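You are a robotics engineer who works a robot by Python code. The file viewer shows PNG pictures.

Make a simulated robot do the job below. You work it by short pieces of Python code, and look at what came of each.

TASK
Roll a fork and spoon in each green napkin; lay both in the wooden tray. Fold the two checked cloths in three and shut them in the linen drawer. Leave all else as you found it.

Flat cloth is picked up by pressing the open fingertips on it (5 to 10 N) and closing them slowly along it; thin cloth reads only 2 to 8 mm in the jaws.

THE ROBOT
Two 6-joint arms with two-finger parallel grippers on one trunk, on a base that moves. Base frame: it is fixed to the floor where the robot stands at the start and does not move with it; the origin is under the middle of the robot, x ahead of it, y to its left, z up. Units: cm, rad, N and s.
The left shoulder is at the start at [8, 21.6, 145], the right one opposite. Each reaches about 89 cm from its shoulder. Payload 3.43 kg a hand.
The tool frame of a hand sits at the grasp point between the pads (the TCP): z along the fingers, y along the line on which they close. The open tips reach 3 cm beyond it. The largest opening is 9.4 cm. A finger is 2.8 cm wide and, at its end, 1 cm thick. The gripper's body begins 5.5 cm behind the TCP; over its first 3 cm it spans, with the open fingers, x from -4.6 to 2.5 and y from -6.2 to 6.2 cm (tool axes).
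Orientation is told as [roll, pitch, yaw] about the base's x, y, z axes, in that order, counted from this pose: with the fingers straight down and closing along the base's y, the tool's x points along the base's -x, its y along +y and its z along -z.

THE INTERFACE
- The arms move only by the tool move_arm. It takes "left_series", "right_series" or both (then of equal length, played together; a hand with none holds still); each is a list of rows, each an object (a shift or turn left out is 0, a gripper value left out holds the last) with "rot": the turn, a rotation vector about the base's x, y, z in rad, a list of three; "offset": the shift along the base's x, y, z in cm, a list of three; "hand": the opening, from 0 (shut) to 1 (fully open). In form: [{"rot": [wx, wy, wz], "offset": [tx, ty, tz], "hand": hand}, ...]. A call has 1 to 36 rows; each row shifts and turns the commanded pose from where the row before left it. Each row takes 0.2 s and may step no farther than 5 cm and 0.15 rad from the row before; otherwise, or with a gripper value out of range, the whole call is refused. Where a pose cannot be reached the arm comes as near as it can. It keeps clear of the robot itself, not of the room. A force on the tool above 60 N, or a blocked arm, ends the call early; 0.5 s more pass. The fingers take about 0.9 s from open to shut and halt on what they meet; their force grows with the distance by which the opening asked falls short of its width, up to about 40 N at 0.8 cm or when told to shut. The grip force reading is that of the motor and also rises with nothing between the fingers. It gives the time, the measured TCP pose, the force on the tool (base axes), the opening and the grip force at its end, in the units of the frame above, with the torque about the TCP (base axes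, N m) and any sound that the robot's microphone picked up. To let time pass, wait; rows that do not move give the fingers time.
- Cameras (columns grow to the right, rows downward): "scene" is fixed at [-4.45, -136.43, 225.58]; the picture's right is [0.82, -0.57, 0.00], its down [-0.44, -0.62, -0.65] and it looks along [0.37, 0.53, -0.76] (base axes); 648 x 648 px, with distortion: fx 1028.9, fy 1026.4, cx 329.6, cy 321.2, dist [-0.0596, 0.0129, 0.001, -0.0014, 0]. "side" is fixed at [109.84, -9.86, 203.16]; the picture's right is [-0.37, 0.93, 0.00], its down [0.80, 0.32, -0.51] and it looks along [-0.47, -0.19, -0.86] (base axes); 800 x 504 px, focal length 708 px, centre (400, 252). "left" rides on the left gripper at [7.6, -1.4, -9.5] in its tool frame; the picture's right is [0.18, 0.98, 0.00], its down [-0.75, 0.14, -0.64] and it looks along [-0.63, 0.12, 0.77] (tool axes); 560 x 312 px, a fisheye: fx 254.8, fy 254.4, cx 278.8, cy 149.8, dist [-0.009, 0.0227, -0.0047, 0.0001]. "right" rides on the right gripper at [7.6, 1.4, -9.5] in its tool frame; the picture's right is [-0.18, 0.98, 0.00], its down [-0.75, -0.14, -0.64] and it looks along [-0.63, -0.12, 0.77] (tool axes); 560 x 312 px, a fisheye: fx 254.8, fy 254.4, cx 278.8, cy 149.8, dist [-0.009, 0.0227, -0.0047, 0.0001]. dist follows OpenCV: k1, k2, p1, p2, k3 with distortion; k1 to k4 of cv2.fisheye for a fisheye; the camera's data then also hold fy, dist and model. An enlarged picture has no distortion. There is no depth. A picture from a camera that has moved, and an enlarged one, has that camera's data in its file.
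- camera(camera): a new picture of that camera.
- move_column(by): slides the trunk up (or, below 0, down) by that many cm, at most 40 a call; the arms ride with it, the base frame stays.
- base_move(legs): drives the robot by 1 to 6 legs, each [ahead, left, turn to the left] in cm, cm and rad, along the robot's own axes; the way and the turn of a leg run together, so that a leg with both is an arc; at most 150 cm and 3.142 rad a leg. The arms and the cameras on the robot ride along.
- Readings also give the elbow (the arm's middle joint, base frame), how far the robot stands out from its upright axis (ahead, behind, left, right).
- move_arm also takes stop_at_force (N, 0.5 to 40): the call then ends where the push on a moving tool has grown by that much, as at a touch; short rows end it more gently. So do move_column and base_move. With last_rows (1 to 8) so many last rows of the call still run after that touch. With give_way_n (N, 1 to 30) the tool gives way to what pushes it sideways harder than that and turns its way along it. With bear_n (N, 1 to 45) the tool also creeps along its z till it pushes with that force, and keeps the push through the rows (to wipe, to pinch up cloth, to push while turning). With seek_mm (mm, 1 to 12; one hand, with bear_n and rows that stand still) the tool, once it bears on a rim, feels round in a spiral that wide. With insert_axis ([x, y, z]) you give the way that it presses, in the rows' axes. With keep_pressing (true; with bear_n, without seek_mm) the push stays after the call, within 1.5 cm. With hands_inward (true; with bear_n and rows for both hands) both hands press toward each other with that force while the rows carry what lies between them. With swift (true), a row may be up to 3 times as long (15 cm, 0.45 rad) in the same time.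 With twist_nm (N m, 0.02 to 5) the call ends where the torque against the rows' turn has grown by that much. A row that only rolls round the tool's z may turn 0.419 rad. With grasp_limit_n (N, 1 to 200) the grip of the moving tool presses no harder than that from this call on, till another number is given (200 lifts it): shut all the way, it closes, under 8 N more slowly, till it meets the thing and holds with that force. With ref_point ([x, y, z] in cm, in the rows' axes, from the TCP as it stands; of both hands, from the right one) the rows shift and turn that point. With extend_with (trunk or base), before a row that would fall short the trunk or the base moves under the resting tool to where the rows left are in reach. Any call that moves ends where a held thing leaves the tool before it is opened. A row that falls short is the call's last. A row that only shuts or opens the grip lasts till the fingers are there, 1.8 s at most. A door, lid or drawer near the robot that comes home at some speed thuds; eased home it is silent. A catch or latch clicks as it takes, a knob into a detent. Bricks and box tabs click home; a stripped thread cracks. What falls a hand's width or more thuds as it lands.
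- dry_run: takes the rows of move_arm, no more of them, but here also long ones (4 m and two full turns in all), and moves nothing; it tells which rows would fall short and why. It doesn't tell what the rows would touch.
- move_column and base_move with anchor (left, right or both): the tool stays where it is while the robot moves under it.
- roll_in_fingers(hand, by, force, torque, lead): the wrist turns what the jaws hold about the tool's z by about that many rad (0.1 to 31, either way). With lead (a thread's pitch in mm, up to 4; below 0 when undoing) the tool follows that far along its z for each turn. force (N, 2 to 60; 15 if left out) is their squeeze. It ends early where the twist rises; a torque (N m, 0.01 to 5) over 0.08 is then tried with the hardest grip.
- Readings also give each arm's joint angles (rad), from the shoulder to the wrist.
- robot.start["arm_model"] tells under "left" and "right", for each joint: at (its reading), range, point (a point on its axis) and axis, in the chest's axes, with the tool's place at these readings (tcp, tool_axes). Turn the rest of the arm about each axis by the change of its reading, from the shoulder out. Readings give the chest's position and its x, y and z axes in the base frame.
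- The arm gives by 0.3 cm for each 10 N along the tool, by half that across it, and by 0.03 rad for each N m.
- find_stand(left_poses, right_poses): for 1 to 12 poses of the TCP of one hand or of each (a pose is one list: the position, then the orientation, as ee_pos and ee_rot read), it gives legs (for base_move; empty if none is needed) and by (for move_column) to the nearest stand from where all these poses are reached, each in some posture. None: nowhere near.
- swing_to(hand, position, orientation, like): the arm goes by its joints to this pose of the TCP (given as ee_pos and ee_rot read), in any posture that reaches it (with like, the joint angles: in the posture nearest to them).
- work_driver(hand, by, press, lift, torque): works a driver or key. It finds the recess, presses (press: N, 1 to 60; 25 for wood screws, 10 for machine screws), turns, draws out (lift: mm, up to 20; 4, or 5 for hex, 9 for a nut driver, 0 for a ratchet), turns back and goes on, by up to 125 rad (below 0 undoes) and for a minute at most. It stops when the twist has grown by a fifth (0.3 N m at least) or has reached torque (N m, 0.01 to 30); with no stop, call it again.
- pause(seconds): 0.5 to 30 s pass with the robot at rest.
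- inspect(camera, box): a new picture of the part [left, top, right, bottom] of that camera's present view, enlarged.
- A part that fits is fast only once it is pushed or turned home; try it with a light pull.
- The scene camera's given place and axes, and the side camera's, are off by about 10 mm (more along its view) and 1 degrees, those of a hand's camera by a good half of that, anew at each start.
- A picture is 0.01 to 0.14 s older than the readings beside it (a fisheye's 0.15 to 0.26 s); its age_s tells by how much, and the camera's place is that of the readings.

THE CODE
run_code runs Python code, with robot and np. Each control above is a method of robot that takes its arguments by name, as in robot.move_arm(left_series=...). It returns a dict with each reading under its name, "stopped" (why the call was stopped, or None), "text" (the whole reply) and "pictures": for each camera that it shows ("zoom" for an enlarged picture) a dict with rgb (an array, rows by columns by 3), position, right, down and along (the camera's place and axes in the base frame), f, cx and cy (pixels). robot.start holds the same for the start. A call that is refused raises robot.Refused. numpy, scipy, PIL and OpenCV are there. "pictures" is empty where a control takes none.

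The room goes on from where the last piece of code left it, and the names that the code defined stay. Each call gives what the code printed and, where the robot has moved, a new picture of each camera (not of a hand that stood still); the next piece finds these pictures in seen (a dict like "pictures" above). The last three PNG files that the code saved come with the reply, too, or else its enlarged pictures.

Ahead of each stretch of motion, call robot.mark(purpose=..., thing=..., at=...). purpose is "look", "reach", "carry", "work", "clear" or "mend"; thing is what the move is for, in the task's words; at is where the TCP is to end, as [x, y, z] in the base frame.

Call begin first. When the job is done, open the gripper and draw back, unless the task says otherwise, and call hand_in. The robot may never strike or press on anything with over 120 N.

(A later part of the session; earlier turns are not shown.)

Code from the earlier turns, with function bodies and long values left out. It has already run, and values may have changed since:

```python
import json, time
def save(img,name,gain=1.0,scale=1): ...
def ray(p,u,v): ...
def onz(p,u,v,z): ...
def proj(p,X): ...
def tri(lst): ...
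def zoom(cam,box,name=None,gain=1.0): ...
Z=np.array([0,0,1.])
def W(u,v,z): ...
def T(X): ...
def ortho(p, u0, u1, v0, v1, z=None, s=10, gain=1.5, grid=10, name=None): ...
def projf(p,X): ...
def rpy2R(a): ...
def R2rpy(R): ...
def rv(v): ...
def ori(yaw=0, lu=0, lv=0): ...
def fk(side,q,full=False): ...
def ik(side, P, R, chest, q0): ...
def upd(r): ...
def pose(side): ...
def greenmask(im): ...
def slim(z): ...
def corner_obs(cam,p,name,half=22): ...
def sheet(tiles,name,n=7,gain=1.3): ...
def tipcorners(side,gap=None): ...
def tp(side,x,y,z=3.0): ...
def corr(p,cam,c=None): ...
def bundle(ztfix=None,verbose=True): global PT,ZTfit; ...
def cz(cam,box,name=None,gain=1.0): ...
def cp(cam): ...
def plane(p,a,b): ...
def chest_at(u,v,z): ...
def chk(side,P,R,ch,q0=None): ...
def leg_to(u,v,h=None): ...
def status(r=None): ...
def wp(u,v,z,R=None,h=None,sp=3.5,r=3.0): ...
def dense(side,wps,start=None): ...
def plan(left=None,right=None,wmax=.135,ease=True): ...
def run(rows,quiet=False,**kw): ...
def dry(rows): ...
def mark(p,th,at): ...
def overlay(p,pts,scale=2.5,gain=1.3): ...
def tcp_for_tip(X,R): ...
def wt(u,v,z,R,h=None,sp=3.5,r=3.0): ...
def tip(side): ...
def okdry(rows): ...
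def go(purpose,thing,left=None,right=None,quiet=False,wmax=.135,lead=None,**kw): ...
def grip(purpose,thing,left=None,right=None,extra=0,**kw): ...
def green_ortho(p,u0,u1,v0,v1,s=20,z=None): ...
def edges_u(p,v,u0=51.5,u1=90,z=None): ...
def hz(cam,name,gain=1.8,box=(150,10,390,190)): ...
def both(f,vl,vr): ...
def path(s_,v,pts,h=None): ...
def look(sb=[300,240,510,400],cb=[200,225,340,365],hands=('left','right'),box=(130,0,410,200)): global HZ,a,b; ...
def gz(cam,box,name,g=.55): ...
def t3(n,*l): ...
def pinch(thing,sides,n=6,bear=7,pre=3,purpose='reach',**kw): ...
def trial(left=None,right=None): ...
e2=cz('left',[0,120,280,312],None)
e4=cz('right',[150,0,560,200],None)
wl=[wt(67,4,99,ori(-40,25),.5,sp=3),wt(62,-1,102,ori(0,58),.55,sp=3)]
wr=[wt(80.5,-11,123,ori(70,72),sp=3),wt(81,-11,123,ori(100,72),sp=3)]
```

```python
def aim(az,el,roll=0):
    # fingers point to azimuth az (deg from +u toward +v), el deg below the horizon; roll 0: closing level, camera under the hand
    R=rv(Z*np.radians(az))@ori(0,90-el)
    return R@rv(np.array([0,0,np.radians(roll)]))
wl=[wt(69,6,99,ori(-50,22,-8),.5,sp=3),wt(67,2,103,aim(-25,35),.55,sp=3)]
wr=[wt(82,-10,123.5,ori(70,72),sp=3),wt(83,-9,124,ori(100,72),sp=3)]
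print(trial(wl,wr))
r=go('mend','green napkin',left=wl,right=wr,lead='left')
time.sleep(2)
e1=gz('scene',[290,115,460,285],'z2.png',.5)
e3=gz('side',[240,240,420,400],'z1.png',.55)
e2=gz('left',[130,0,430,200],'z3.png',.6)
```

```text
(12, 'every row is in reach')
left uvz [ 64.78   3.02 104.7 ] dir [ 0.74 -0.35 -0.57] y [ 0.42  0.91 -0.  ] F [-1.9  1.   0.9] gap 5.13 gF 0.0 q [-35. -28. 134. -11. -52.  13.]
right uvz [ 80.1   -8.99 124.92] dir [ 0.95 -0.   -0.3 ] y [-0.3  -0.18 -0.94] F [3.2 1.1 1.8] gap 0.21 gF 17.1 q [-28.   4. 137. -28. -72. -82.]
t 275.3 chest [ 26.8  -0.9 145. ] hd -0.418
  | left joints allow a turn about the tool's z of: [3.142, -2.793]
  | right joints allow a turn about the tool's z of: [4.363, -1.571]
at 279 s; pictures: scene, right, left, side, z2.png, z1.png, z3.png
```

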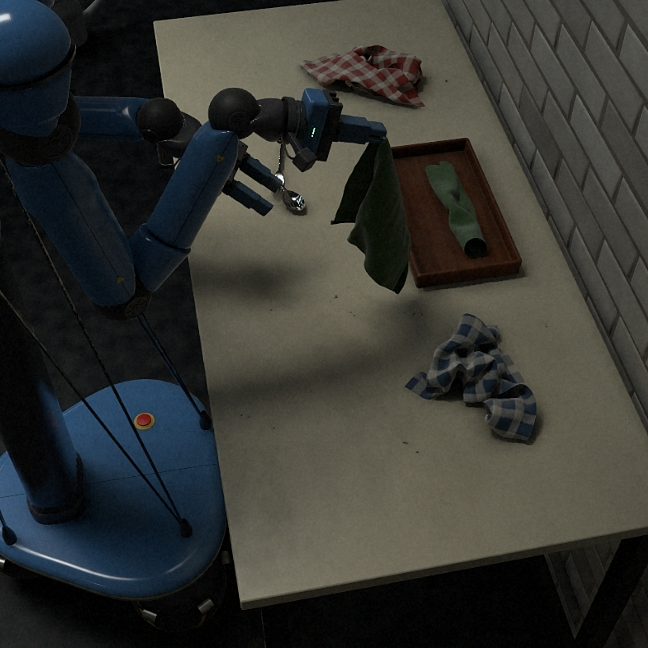

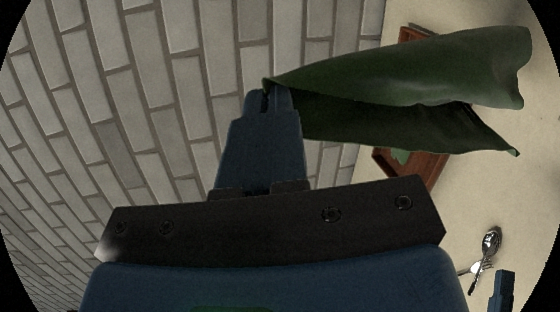

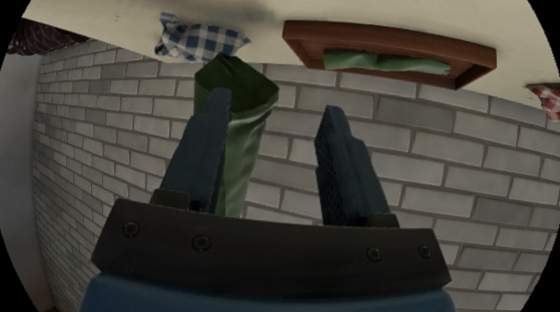

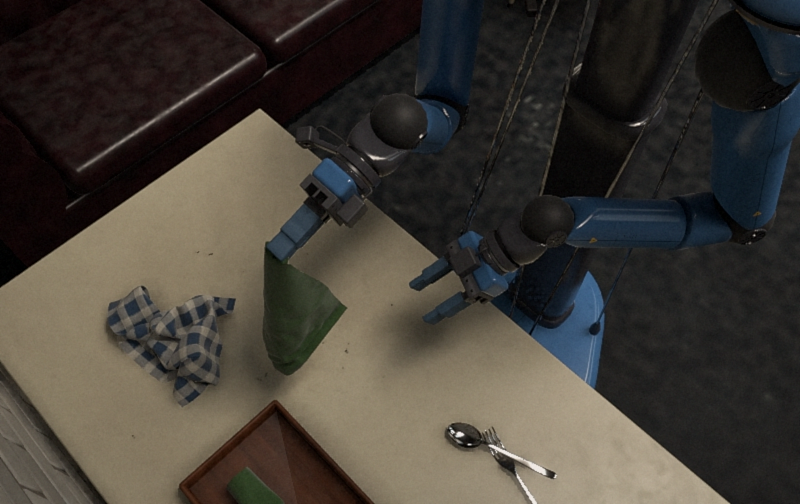

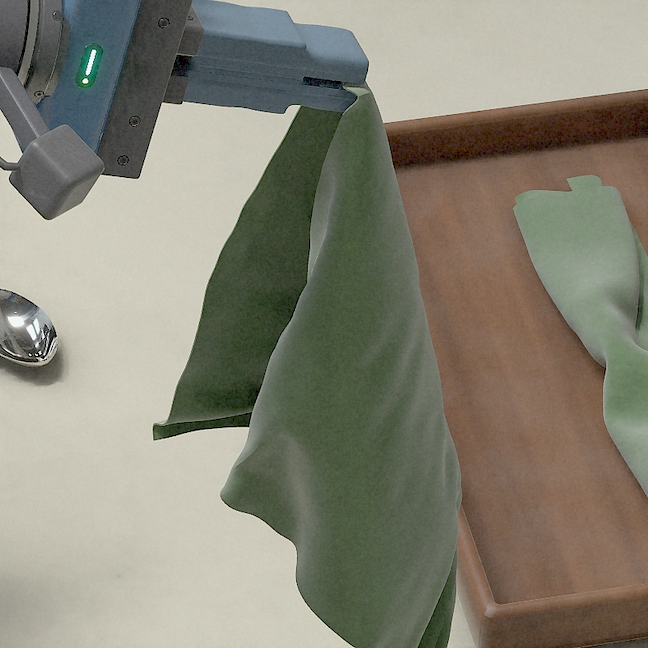

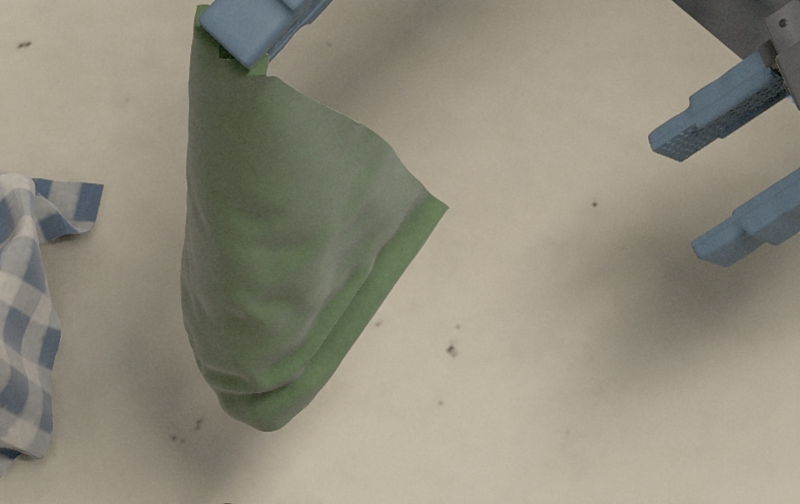

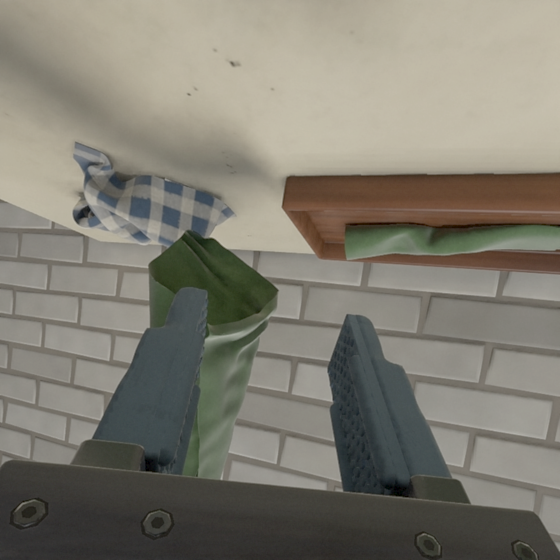

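```python
e4=cz('right',[420,90,540,190],None);save(255*(e4['rgb']/255.)**.5,'z3.png')
e1=gz('scene',[315,170,385,240],'z2.png',.5)
e3=gz('side',[295,275,365,350],'z1.png',.55)
```

```text
at 279 s; pictures: z3.png, z2.png, z1.png
```

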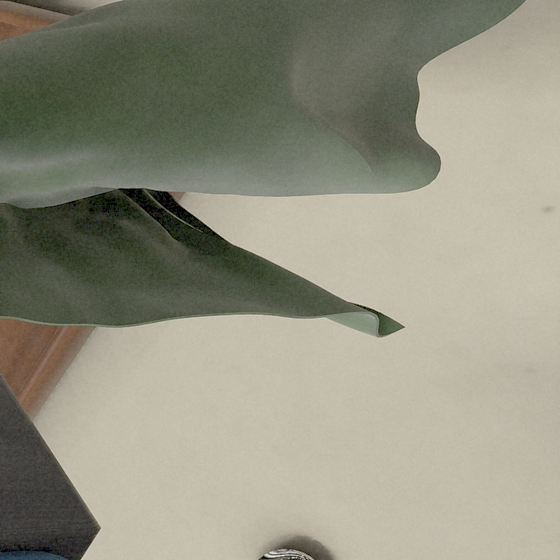

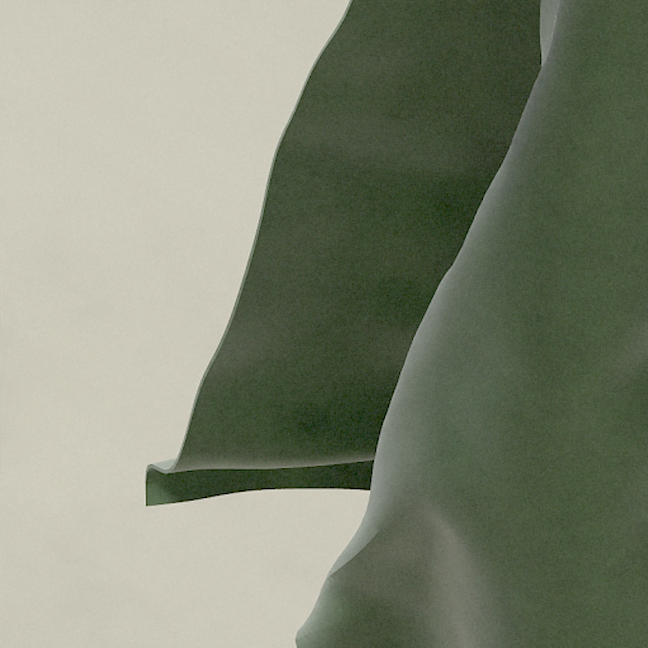

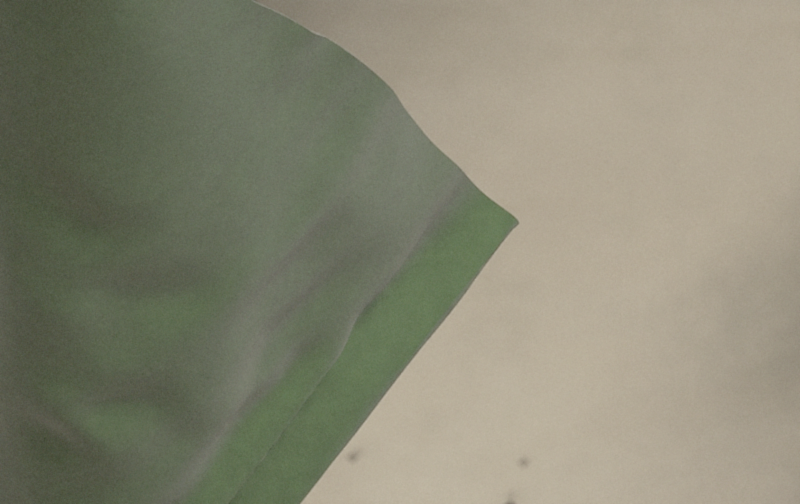

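```python
c0=t3('hem corner',(e1,148,466),(e3,519,222),(e4,381,336))
c1=t3('tip',(e1,146,505),(e4,404,327))
c2=t3('crease',(e1,177,468),(e3,468,180),(e4,325,318))
def line3(p1,a1,b1,p2,a2,b2):
    d=np.cross(plane(p1,a1,b1),plane(p2,a2,b2));d/=np.linalg.norm(d);return T(d)
print('hem dir',line3(e1,(148,466),(372,470),e3,(519,222),(302,503)).round(2))
print('side edge dir',line3(e1,(177,468),(270,170),e3,(468,180),(385,80)).round(2),line3(e1,(177,468),(270,170),e4,(325,318),(60,325)).round(2))
```

```text
hem corner [ 75.7  -5.5 103.3] [0.13, 0.05, 0.16]
tip [ 75.6  -5.9 102.8] [0.14, 0.14]
crease [ 76.3  -6.4 104.6] [0.52, 0.11, 0.57]
hem dir [-0.95 -0.1   0.29]
side edge dir [-0.23 -0.02 -0.97] [-0.2   0.07 -0.98]
at 279 s; pictures: none, as the robot has not moved
```

```python
Ra=aim(-3,18)
wl=[wt(71.5,-5.2,106,Ra,.42,sp=2.5,r=2),wt(78.4,-5.9,104.1,Ra,.42,sp=1.6)]
print(trial(wl))
r=go('mend','green napkin',left=wl)
e1=gz('scene',[290,160,400,270],'z2.png',.5)
e3=gz('side',[290,265,390,355],'z1.png',.55)
e2=gz('left',[170,20,390,200],'z3.png',.6)
```

```text
(10, 'every row is in reach')
left uvz [ 75.6   -5.7  105.02] dir [ 0.95 -0.05 -0.31] y [ 0.05  1.   -0.  ] F [-2.1 -0.   2.6] gap 3.93 gF 0.0 q [-50.  -4. 106. -58. -55.  61.]
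right uvz [ 80.11  -9.01 124.93] dir [ 0.95 -0.   -0.3 ] y [-0.3  -0.18 -0.94] F [2.7 2.1 2.3] gap 0.21 gF 16.8 q [-28.   4. 137. -28. -72. -82.]
t 281.4 chest [ 26.8  -0.9 145. ] hd -0.418
  | left joints allow a turn about the tool's z of: [4.014, -1.92]
at 281 s; pictures: scene, left, side, z2.png, z1.png, z3.png
```

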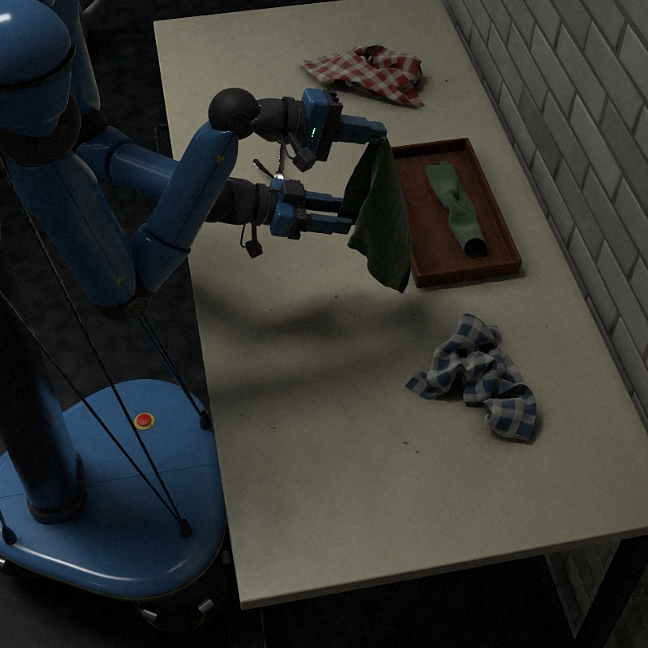

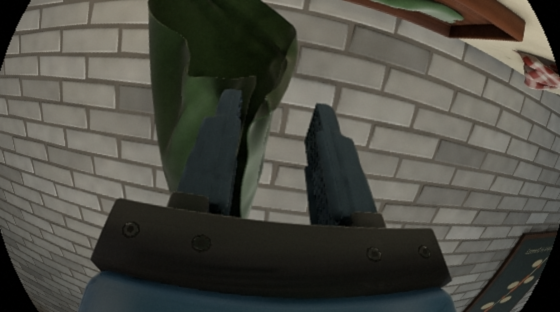

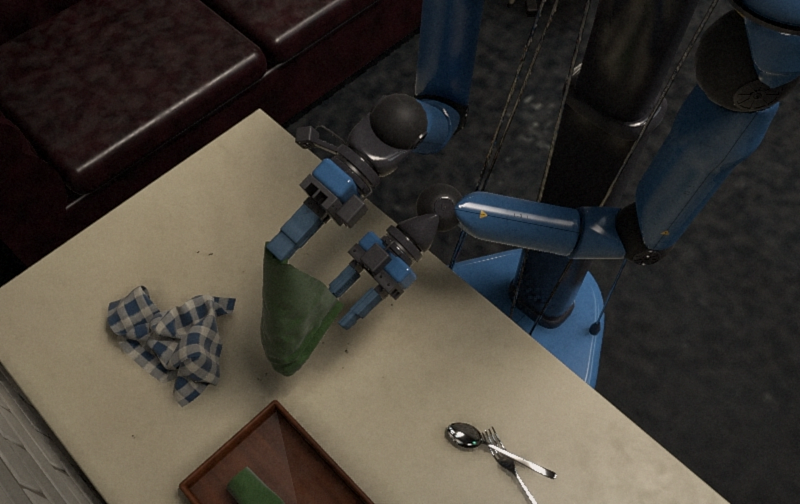

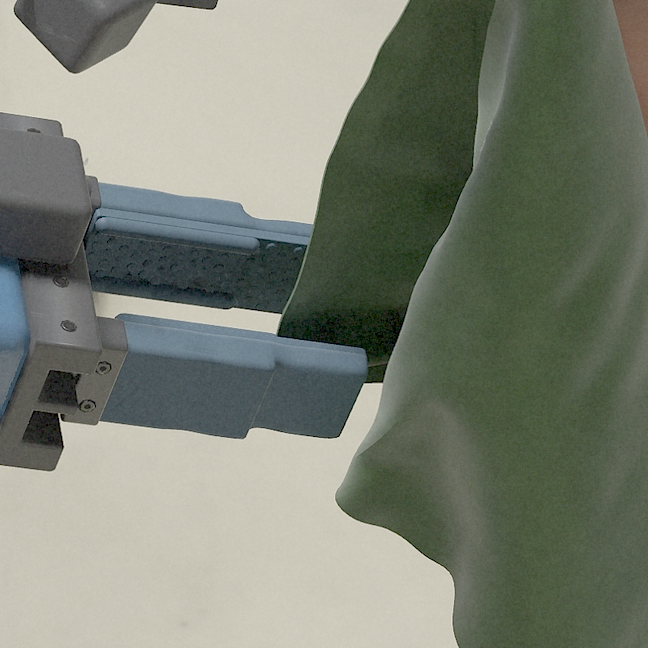

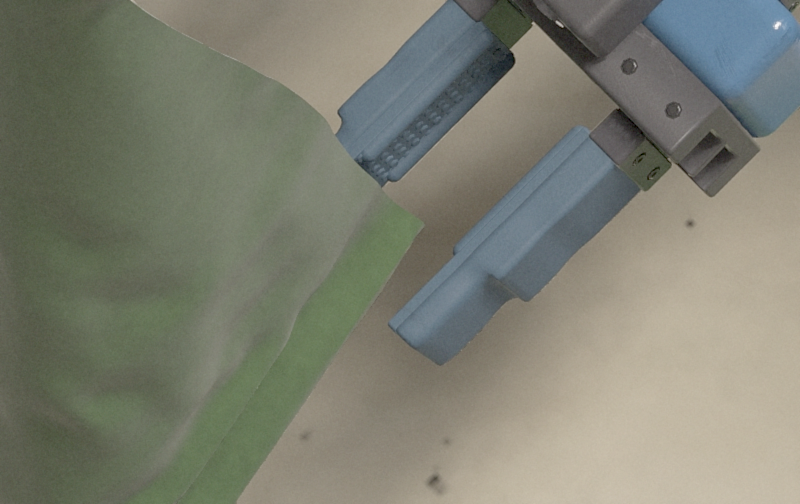

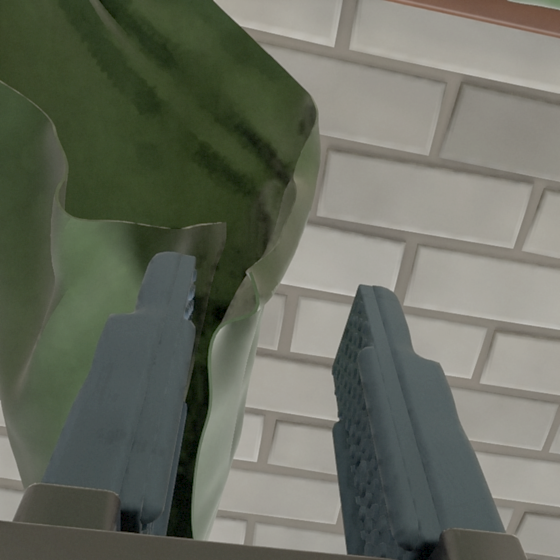

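```python
print(tip('left'), tip('right'))
p=cp('left'); q=cp('side'); s=cp('scene')
from PIL import Image
Image.fromarray(p['rgb']).resize((1120,624)).save('l.png')
Image.fromarray(q['rgb']).save('s.png')
Image.fromarray(s['rgb']).save('c.png')
```

```text
[ 78.45100027  -5.85414472 104.10255111] [ 82.96579116  -9.01450544 124.01749045]
at 281 s; pictures: l.png, s.png, c.png
```

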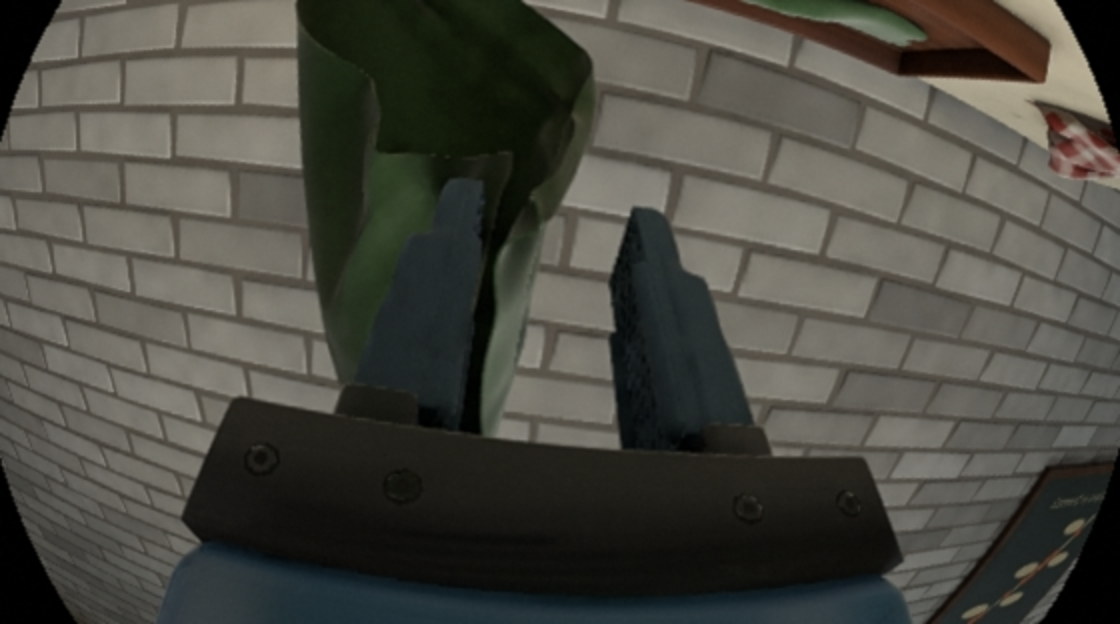

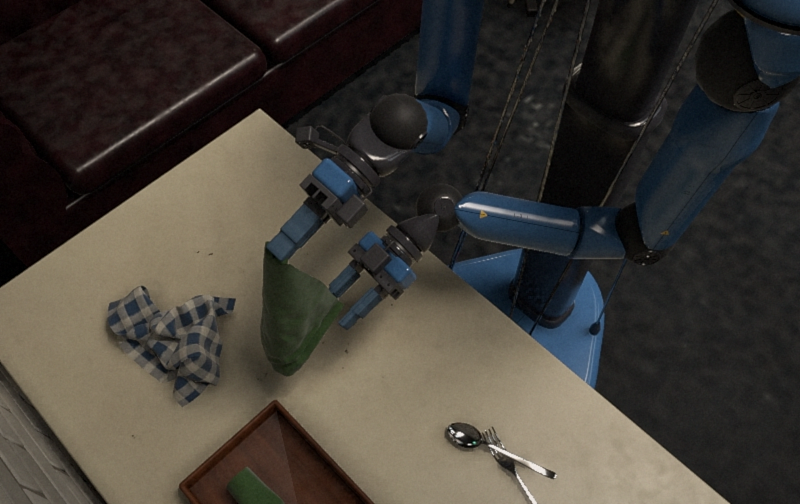

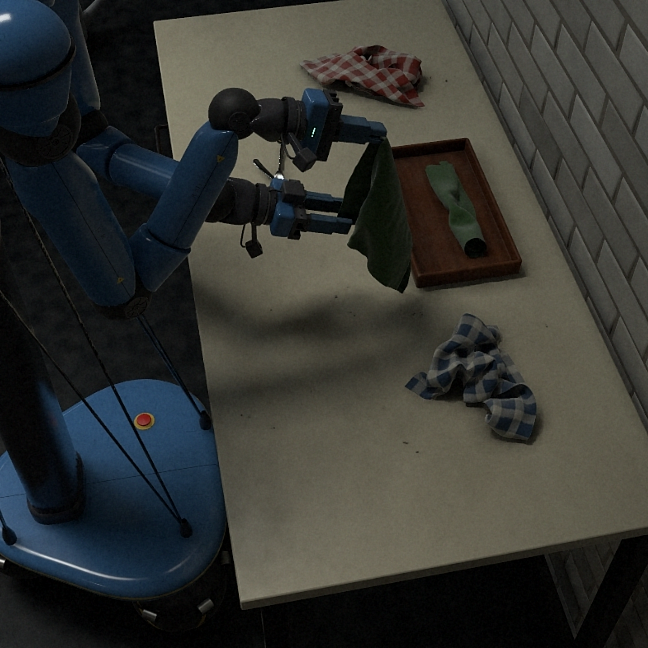

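```python
r=grip('mend','green napkin',left=0,extra=1,grasp_limit_n=15)
p=cp('left'); Image.fromarray(p['rgb']).resize((1120,624)).save('l.png')
a=gz('side',[220,200,420,400],'z1.png',.7)
b=gz('scene',[270,110,470,310],'z2.png',.6)
```

```text
left uvz [ 75.6   -5.68 105.04] dir [ 0.95 -0.05 -0.31] y [ 0.05  1.   -0.  ] F [-1.9  0.6  2.4] gap 0.18 gF 16.1 q [-50.  -4. 106. -58. -55.  61.]
right uvz [ 80.12  -9.01 124.93] dir [ 0.95 -0.   -0.3 ] y [-0.3  -0.18 -0.94] F [2.7 2.  2.3] gap 0.21 gF 16.7 q [-28.   4. 137. -28. -72. -82.]
t 284.7 chest [ 26.8  -0.9 145. ] hd -0.418
  | left_mean force: [-1.6, 1.07, 2.39]
  | right_mean force: [3.32, 0.74, 2.32]
  | left joints allow a turn about the tool's z of: [4.014, -1.92]
at 285 s; pictures: scene, left, side, l.png, z1.png, z2.png
```

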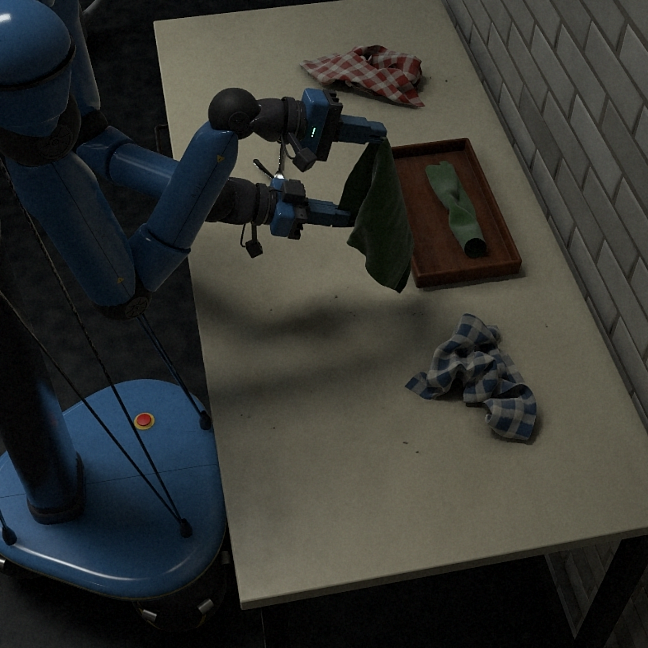

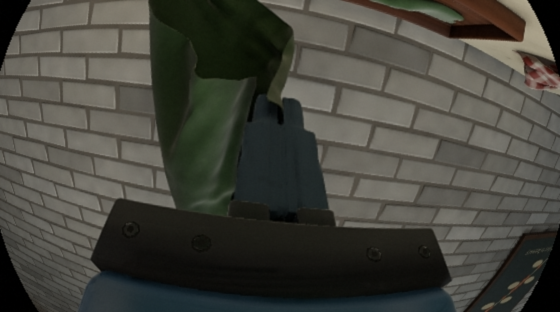

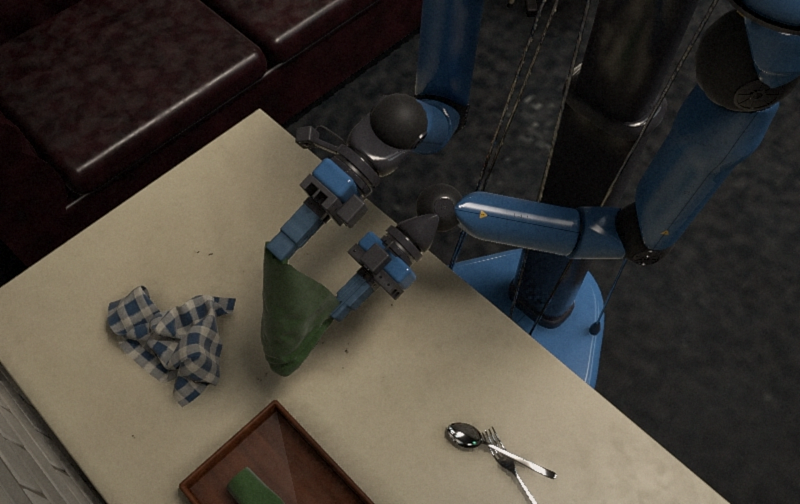

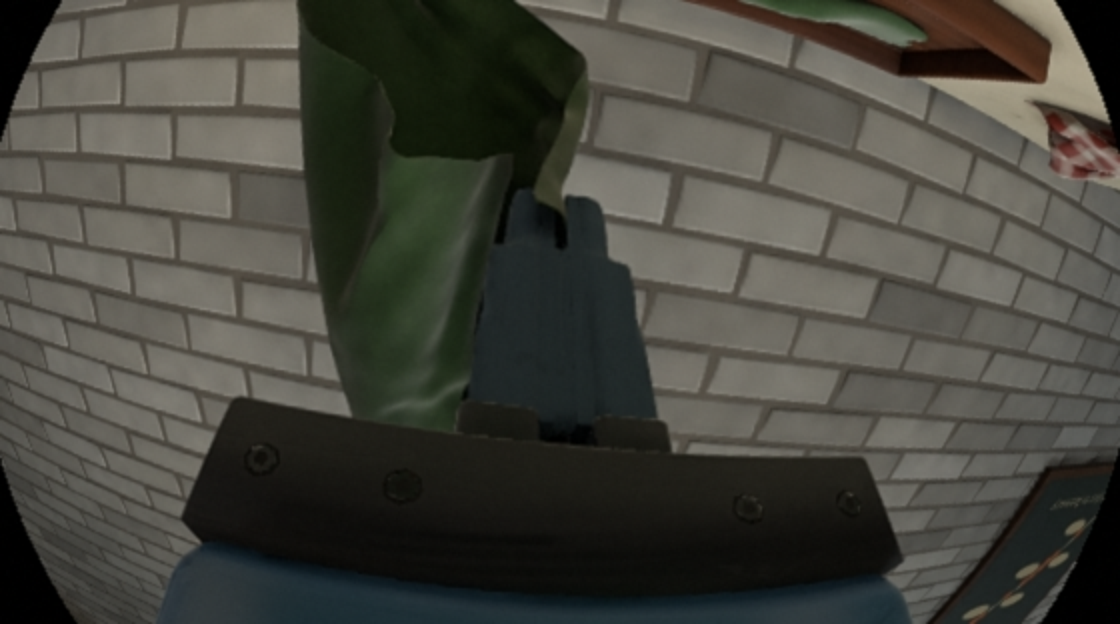

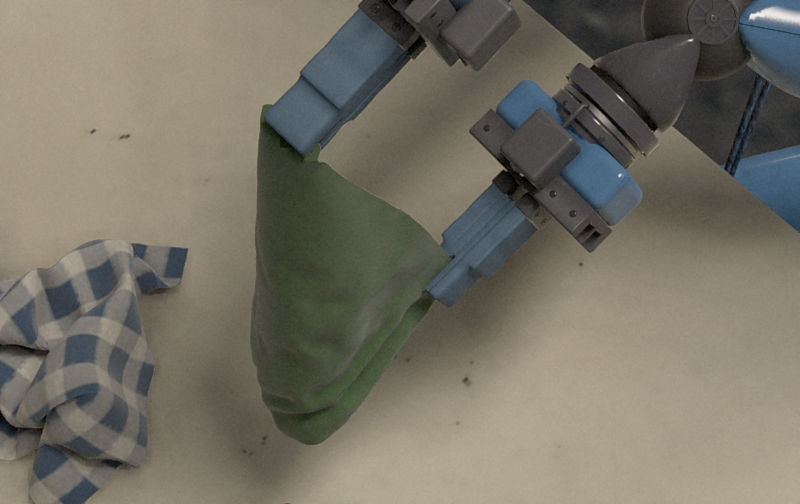

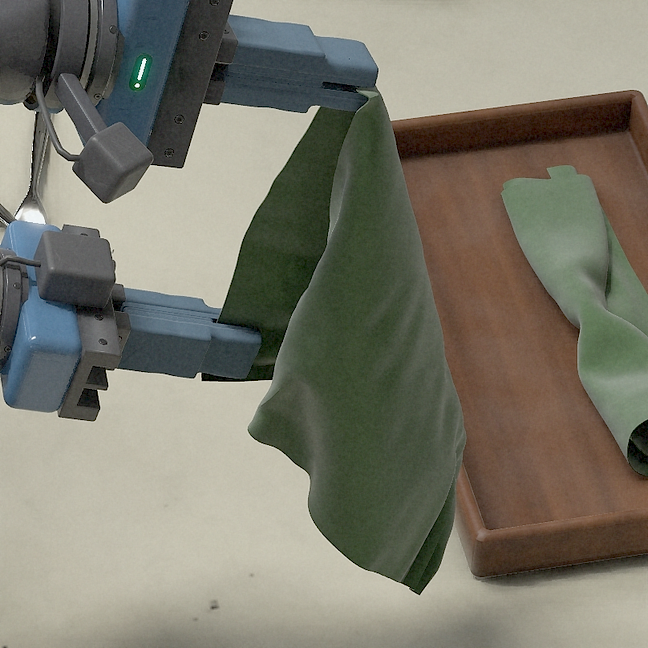

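```python
Pr=[(83,-9.5,124),(83.5,-10,123),(84,-10.5,118)]
Dl=[(-3,10,-17.8),(-1.5,17.6,-10.5),(0,20.8,0)]
Rl=[ori(-25,72),ori(-58,70),ori(-90,66)]
Rr_=[ori(97,72),ori(94,70),ori(90,66)]
L=[wt(*(np.array(p)+d),R,sp=2.5,r=4) for p,d,R in zip(Pr,Dl,Rl)]
Rt=[wt(*p,R,sp=2.5,r=2) for p,R in zip(Pr,Rr_)]
print(trial(L,Rt))
r=go('mend','green napkin',left=L,right=Rt,lead='left')
r=upd(robot.pause(seconds=1.0))
a=gz('side',[220,200,480,420],'z1.png',.7)
b=gz('scene',[250,80,480,310],'z2.png',.6)
```

```text
(13, 'every row is in reach')
left uvz [ 81.22  10.25 119.25] dir [ 0.91  0.   -0.4 ] y [0.4  0.   0.91] F [-2.   0.8  0.8] gap 0.18 gF 16.7 q [-21.  -0. 133. -20. -69. -74.]
right uvz [ 81.2  -10.44 119.19] dir [ 0.91  0.   -0.4 ] y [-0.4   0.   -0.91] F [3.7 2.5 2.4] gap 0.21 gF 17.1 q [-24.   1. 132. -23. -70. -72.]
t 287.8 chest [ 26.8  -0.9 145. ] hd -0.418
  | left joints allow a turn about the tool's z of: [1.571, -4.189]
  | right joints allow a turn about the tool's z of: [4.189, -1.745]
at 290 s; pictures: scene, right, left, side, z1.png, z2.png
```

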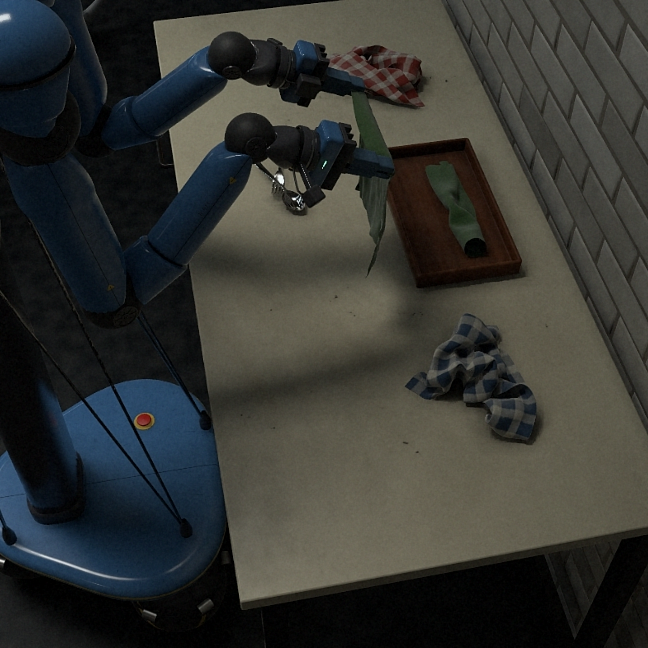

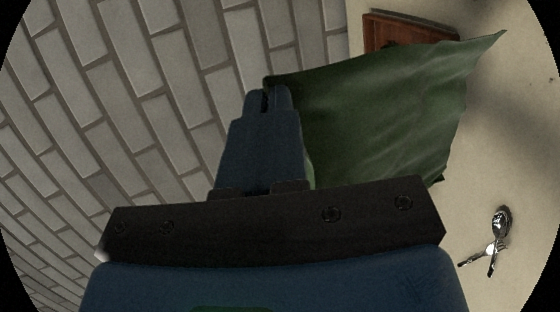

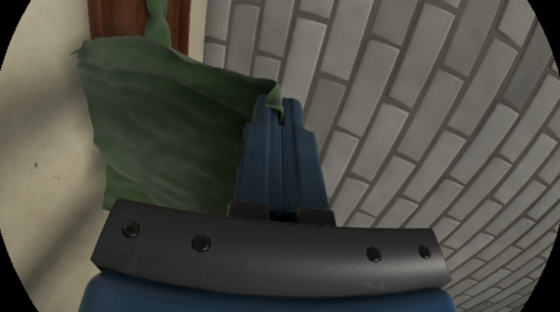

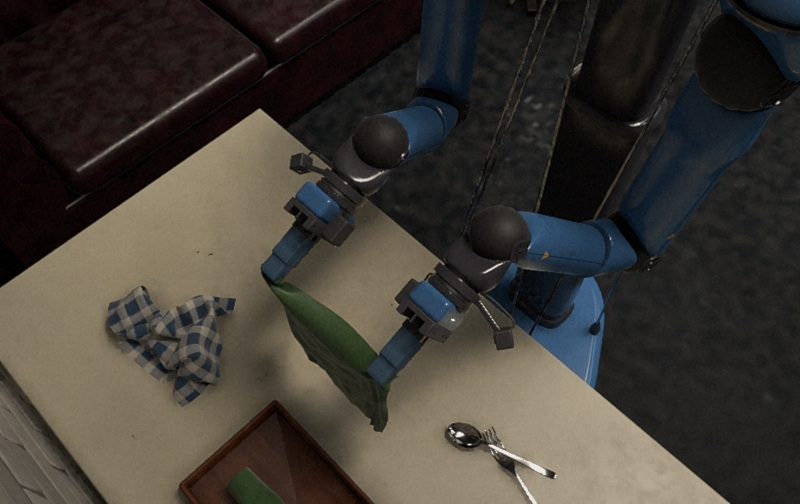

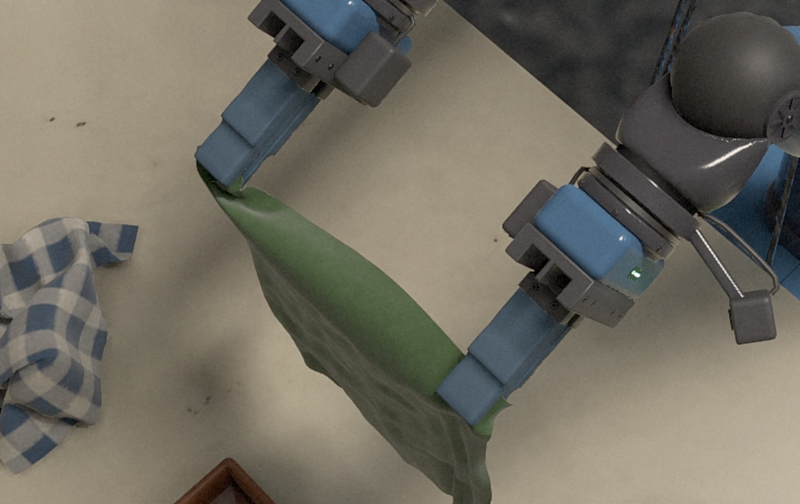

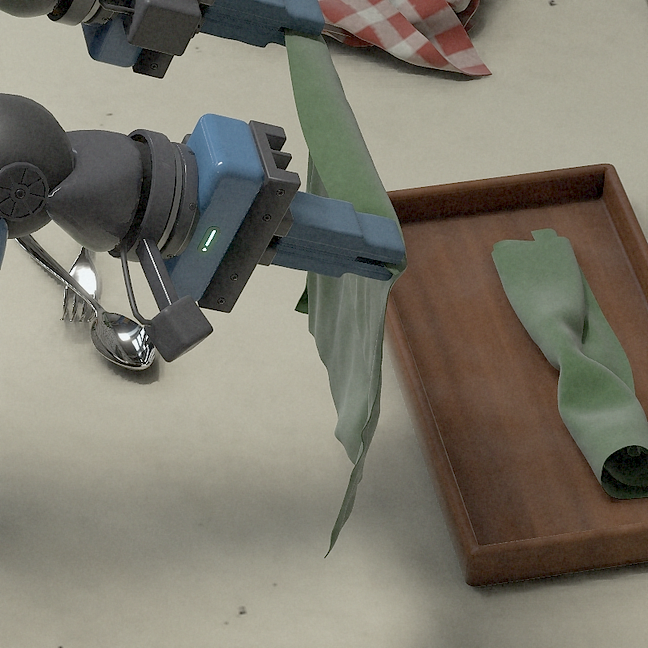

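```python
pr=cp('right'); pl=cp('left'); ps=cp('side')
t3('BR',(b,328,556),(pr,505,31))
t3('BL',(pl,78,52),(ps,380,431))
for lean in (18,24):
  L=[wt(86.5,10.6,110.5,ori(-90,58)),wt(84,10.6,105,ori(-90,52)),wt(72,10.6,93,ori(-90,35)),wt(62,10.6,86.2,ori(-90,lean))]
  Rt=[wt(86.5,-10.8,110.5,ori(90,58)),wt(84,-10.8,105,ori(90,52)),wt(72,-10.8,93,ori(90,35)),wt(62,-10.8,86.2,ori(90,lean))]
  print(trial(L,Rt))
```

```text
BR [ 80.5 -12.7  95.9] [0.1, 0.1]
BL [84.1  9.8 95.8] [0.39, 0.39]
(13, 'every row is in reach')
(13, 'every row is in reach')
at 290 s; pictures: scene, side
```

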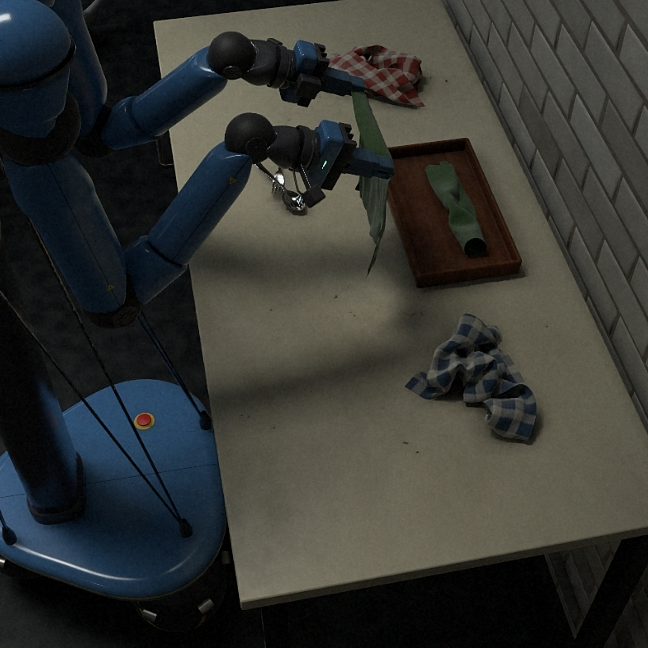

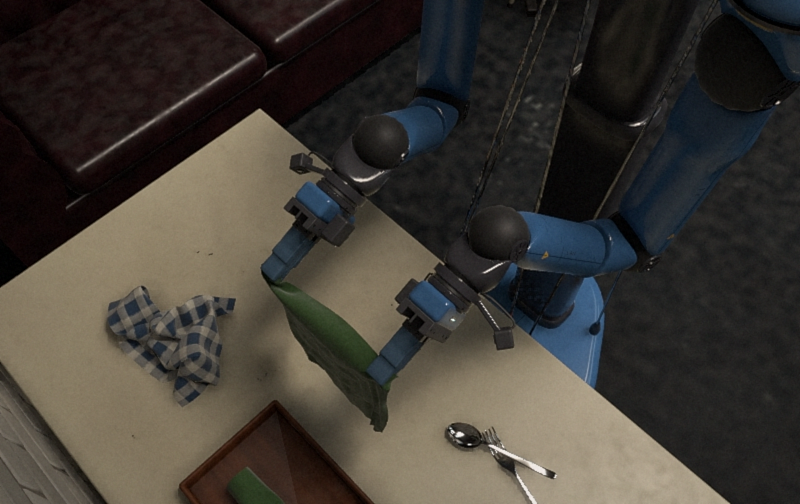

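```python
pts=[(87.3,110,60,2.5),(86,107.3,56,2.0),(81,104.5,51,2.2),(70,94,36,2.6),(62.5,87.2,23,2.2),(60.8,86.3,20,1.2)]
L=[wt(u,10.0,z,ori(-90,l),sp=sp,r=2) for u,z,l,sp in pts]
Rt=[wt(u,-11.4,z,ori(90,l),sp=sp,r=2) for u,z,l,sp in pts]
print(trial(L,Rt))
r=go('mend','green napkin',left=L,right=Rt)
look()
```

```text
(20, 'every row is in reach')
left uvz [59.79  9.98 89.07] dir [ 0.34  0.01 -0.94] y [ 0.94 -0.    0.34] F [ 0.7 -0.1  1. ] gap 0.18 gF 16.3 q [-31. -23. 117. -11. -76. -58.]
right uvz [ 59.76 -11.46  89.1 ] dir [ 0.34  0.   -0.94] y [-0.94 -0.   -0.34] F [3.9 1.9 1.6] gap 0.21 gF 17.2 q [-31. -23. 116. -10. -77. -58.]
t 294.0 chest [ 26.8  -0.9 145. ] hd -0.418
  | left joints allow a turn about the tool's z of: [1.92, -4.014]
  | right joints allow a turn about the tool's z of: [4.014, -1.92]
at 294 s; pictures: scene, right, left, side, z3.png, z1.png, z2.png
```

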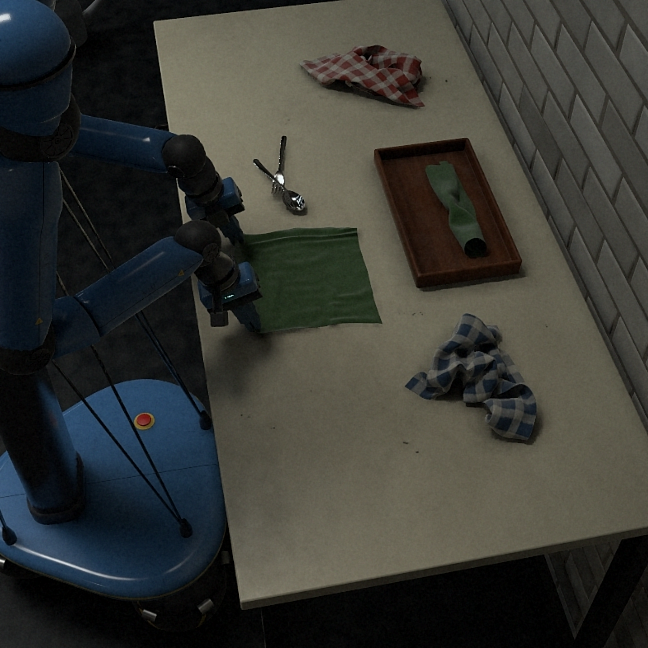

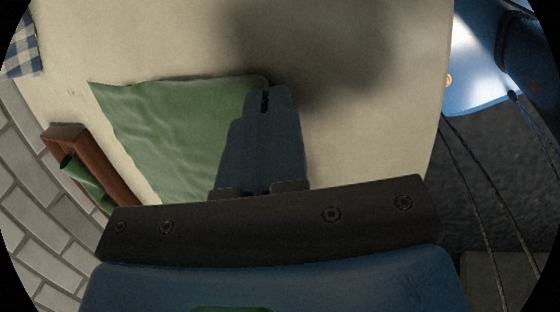

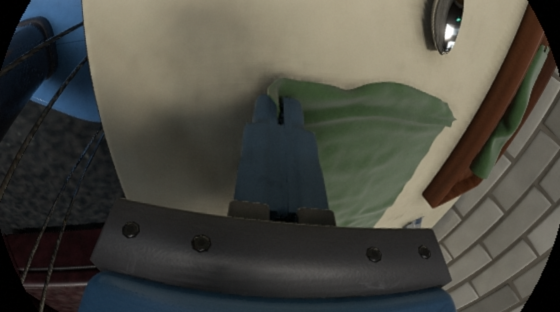

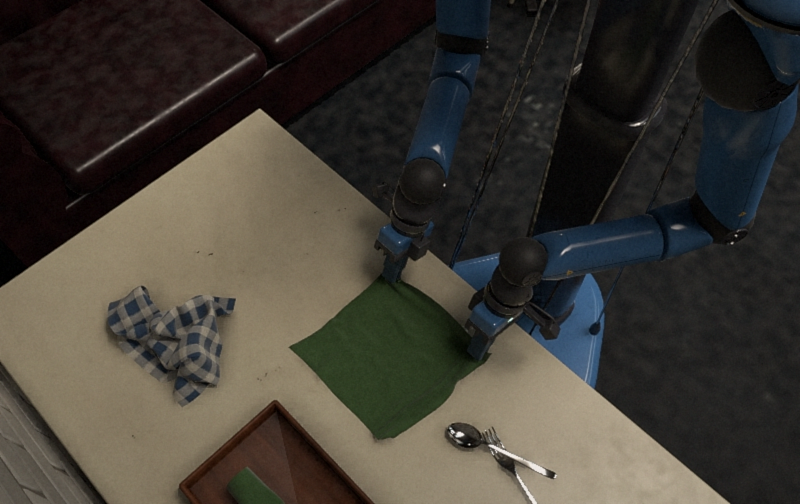

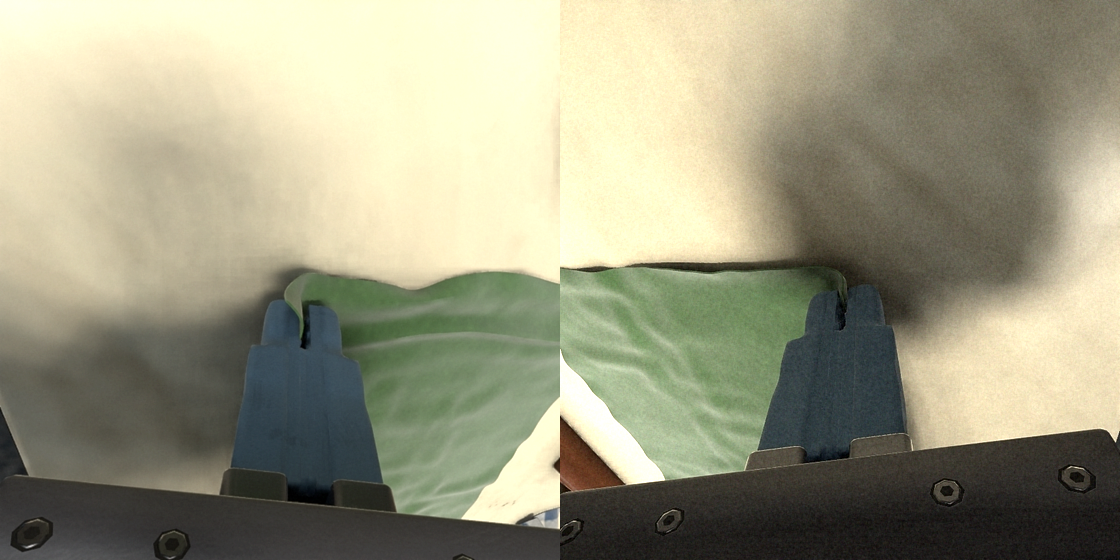

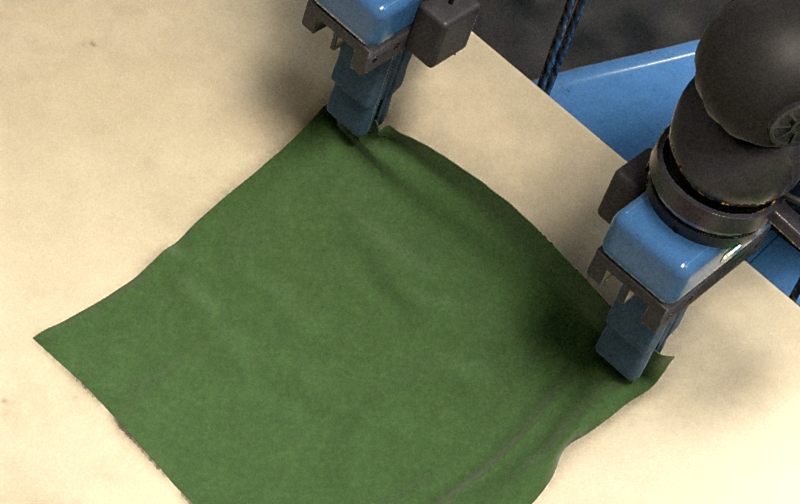

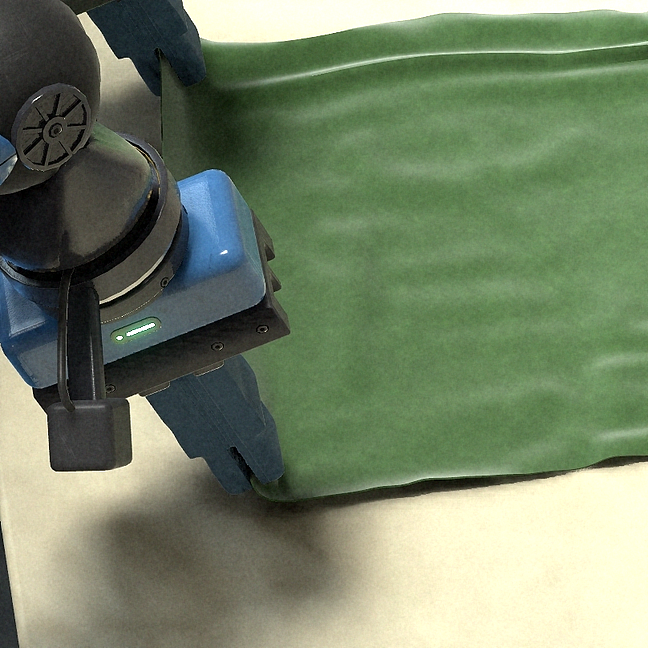

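```python
a=gz('side',[430,400,590,504],'z1.png',.7)
b=gz('scene',[235,125,330,220],'z2.png',.6)
print(a['rgb'].shape,b['rgb'].shape)
```

```text
(504, 800, 3) (648, 648, 3)
at 294 s; pictures: z1.png, z2.png
```

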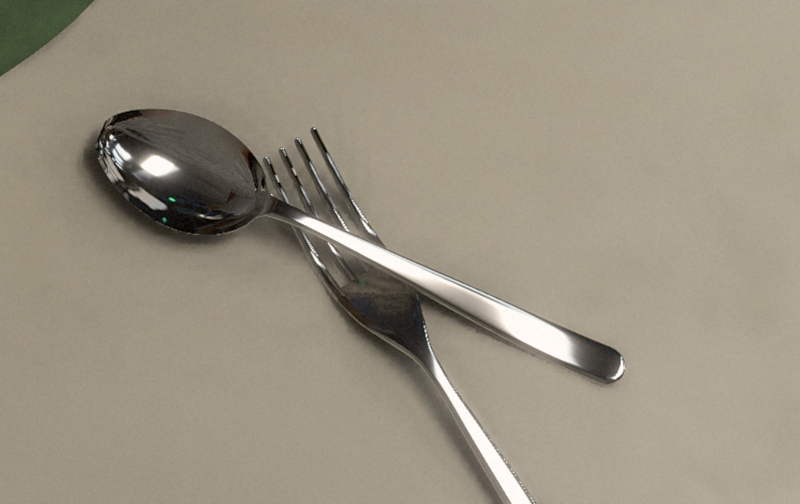

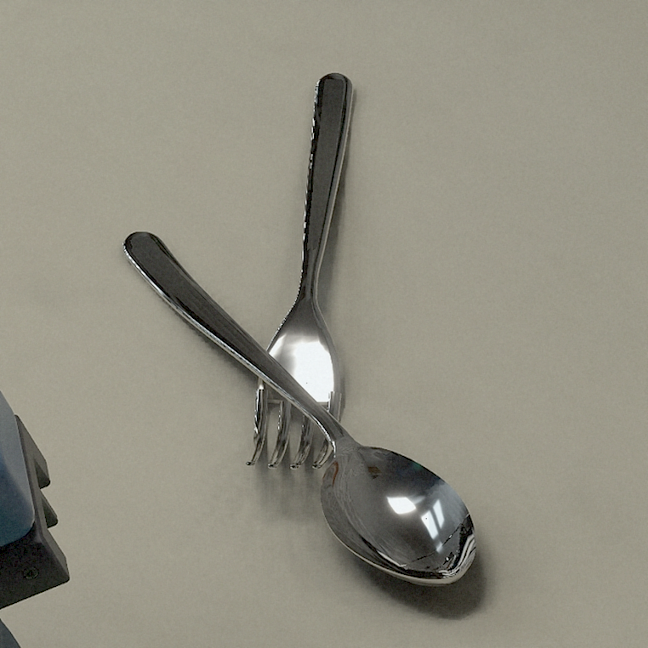

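```python
s_tip=t3('spoon tip',(a,97,138),(b,462,575))
s_neck=t3('spoon neck',(a,272,208),(b,340,440))
s_end=t3('spoon end',(a,622,370),(b,136,235))
t3('tine near',(a,314,129),(b,249,464))
t3('tine far',(a,266,158),(b,315,466))
t3('fork slot far',(a,345,287),(b,329,402))
f_neck=t3('fork neck',(a,432,365),(b,307,295))
print('fork end',T(onz(b,336,75,85.3)).round(1))
# handle centre line of the spoon
for (x,y) in [(330,233),(380,257),(430,281),(480,306),(540,334)]:
    print(x,y,[T(onz(a,x,y,z)).round(1) for z in (85.5,86,86.5)])
```

```text
spoon tip [74.2 15.6 86.3] [0.03, 0.03]
spoon neck [71.7 21.5 86.5] [0.07, 0.07]
spoon end [67.3 33.1 85.2] [0.04, 0.04]
tine near [68.9 20.7 86.8] [0.0, 0.0]
tine far [70.8 20.2 86.9] [0.02, 0.02]
fork slot far [71.8 24.8 85.1] [0.09, 0.09]
fork neck [71.8 28.6 86. ] [0.02, 0.02]
fork end [74.5 39.1 85.3]
330 233 [array([70.8, 23.3, 85.5]), array([70.9, 23.3, 86. ]), array([71.1, 23.4, 86.5])]
380 257 [array([70.2, 25. , 85.5]), array([70.3, 25. , 86. ]), array([70.5, 25.1, 86.5])]
430 281 [array([69.6, 26.7, 85.5]), array([69.8, 26.7, 86. ]), array([69.9, 26.8, 86.5])]
480 306 [array([69.1, 28.4, 85.5]), array([69.2, 28.5, 86. ]), array([69.4, 28.5, 86.5])]
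540 334 [array([68.3, 30.4, 85.5]), array([68.5, 30.5, 86. ]), array([68.7, 30.5, 86.5])]
at 294 s; pictures: none, as the robot has not moved
```

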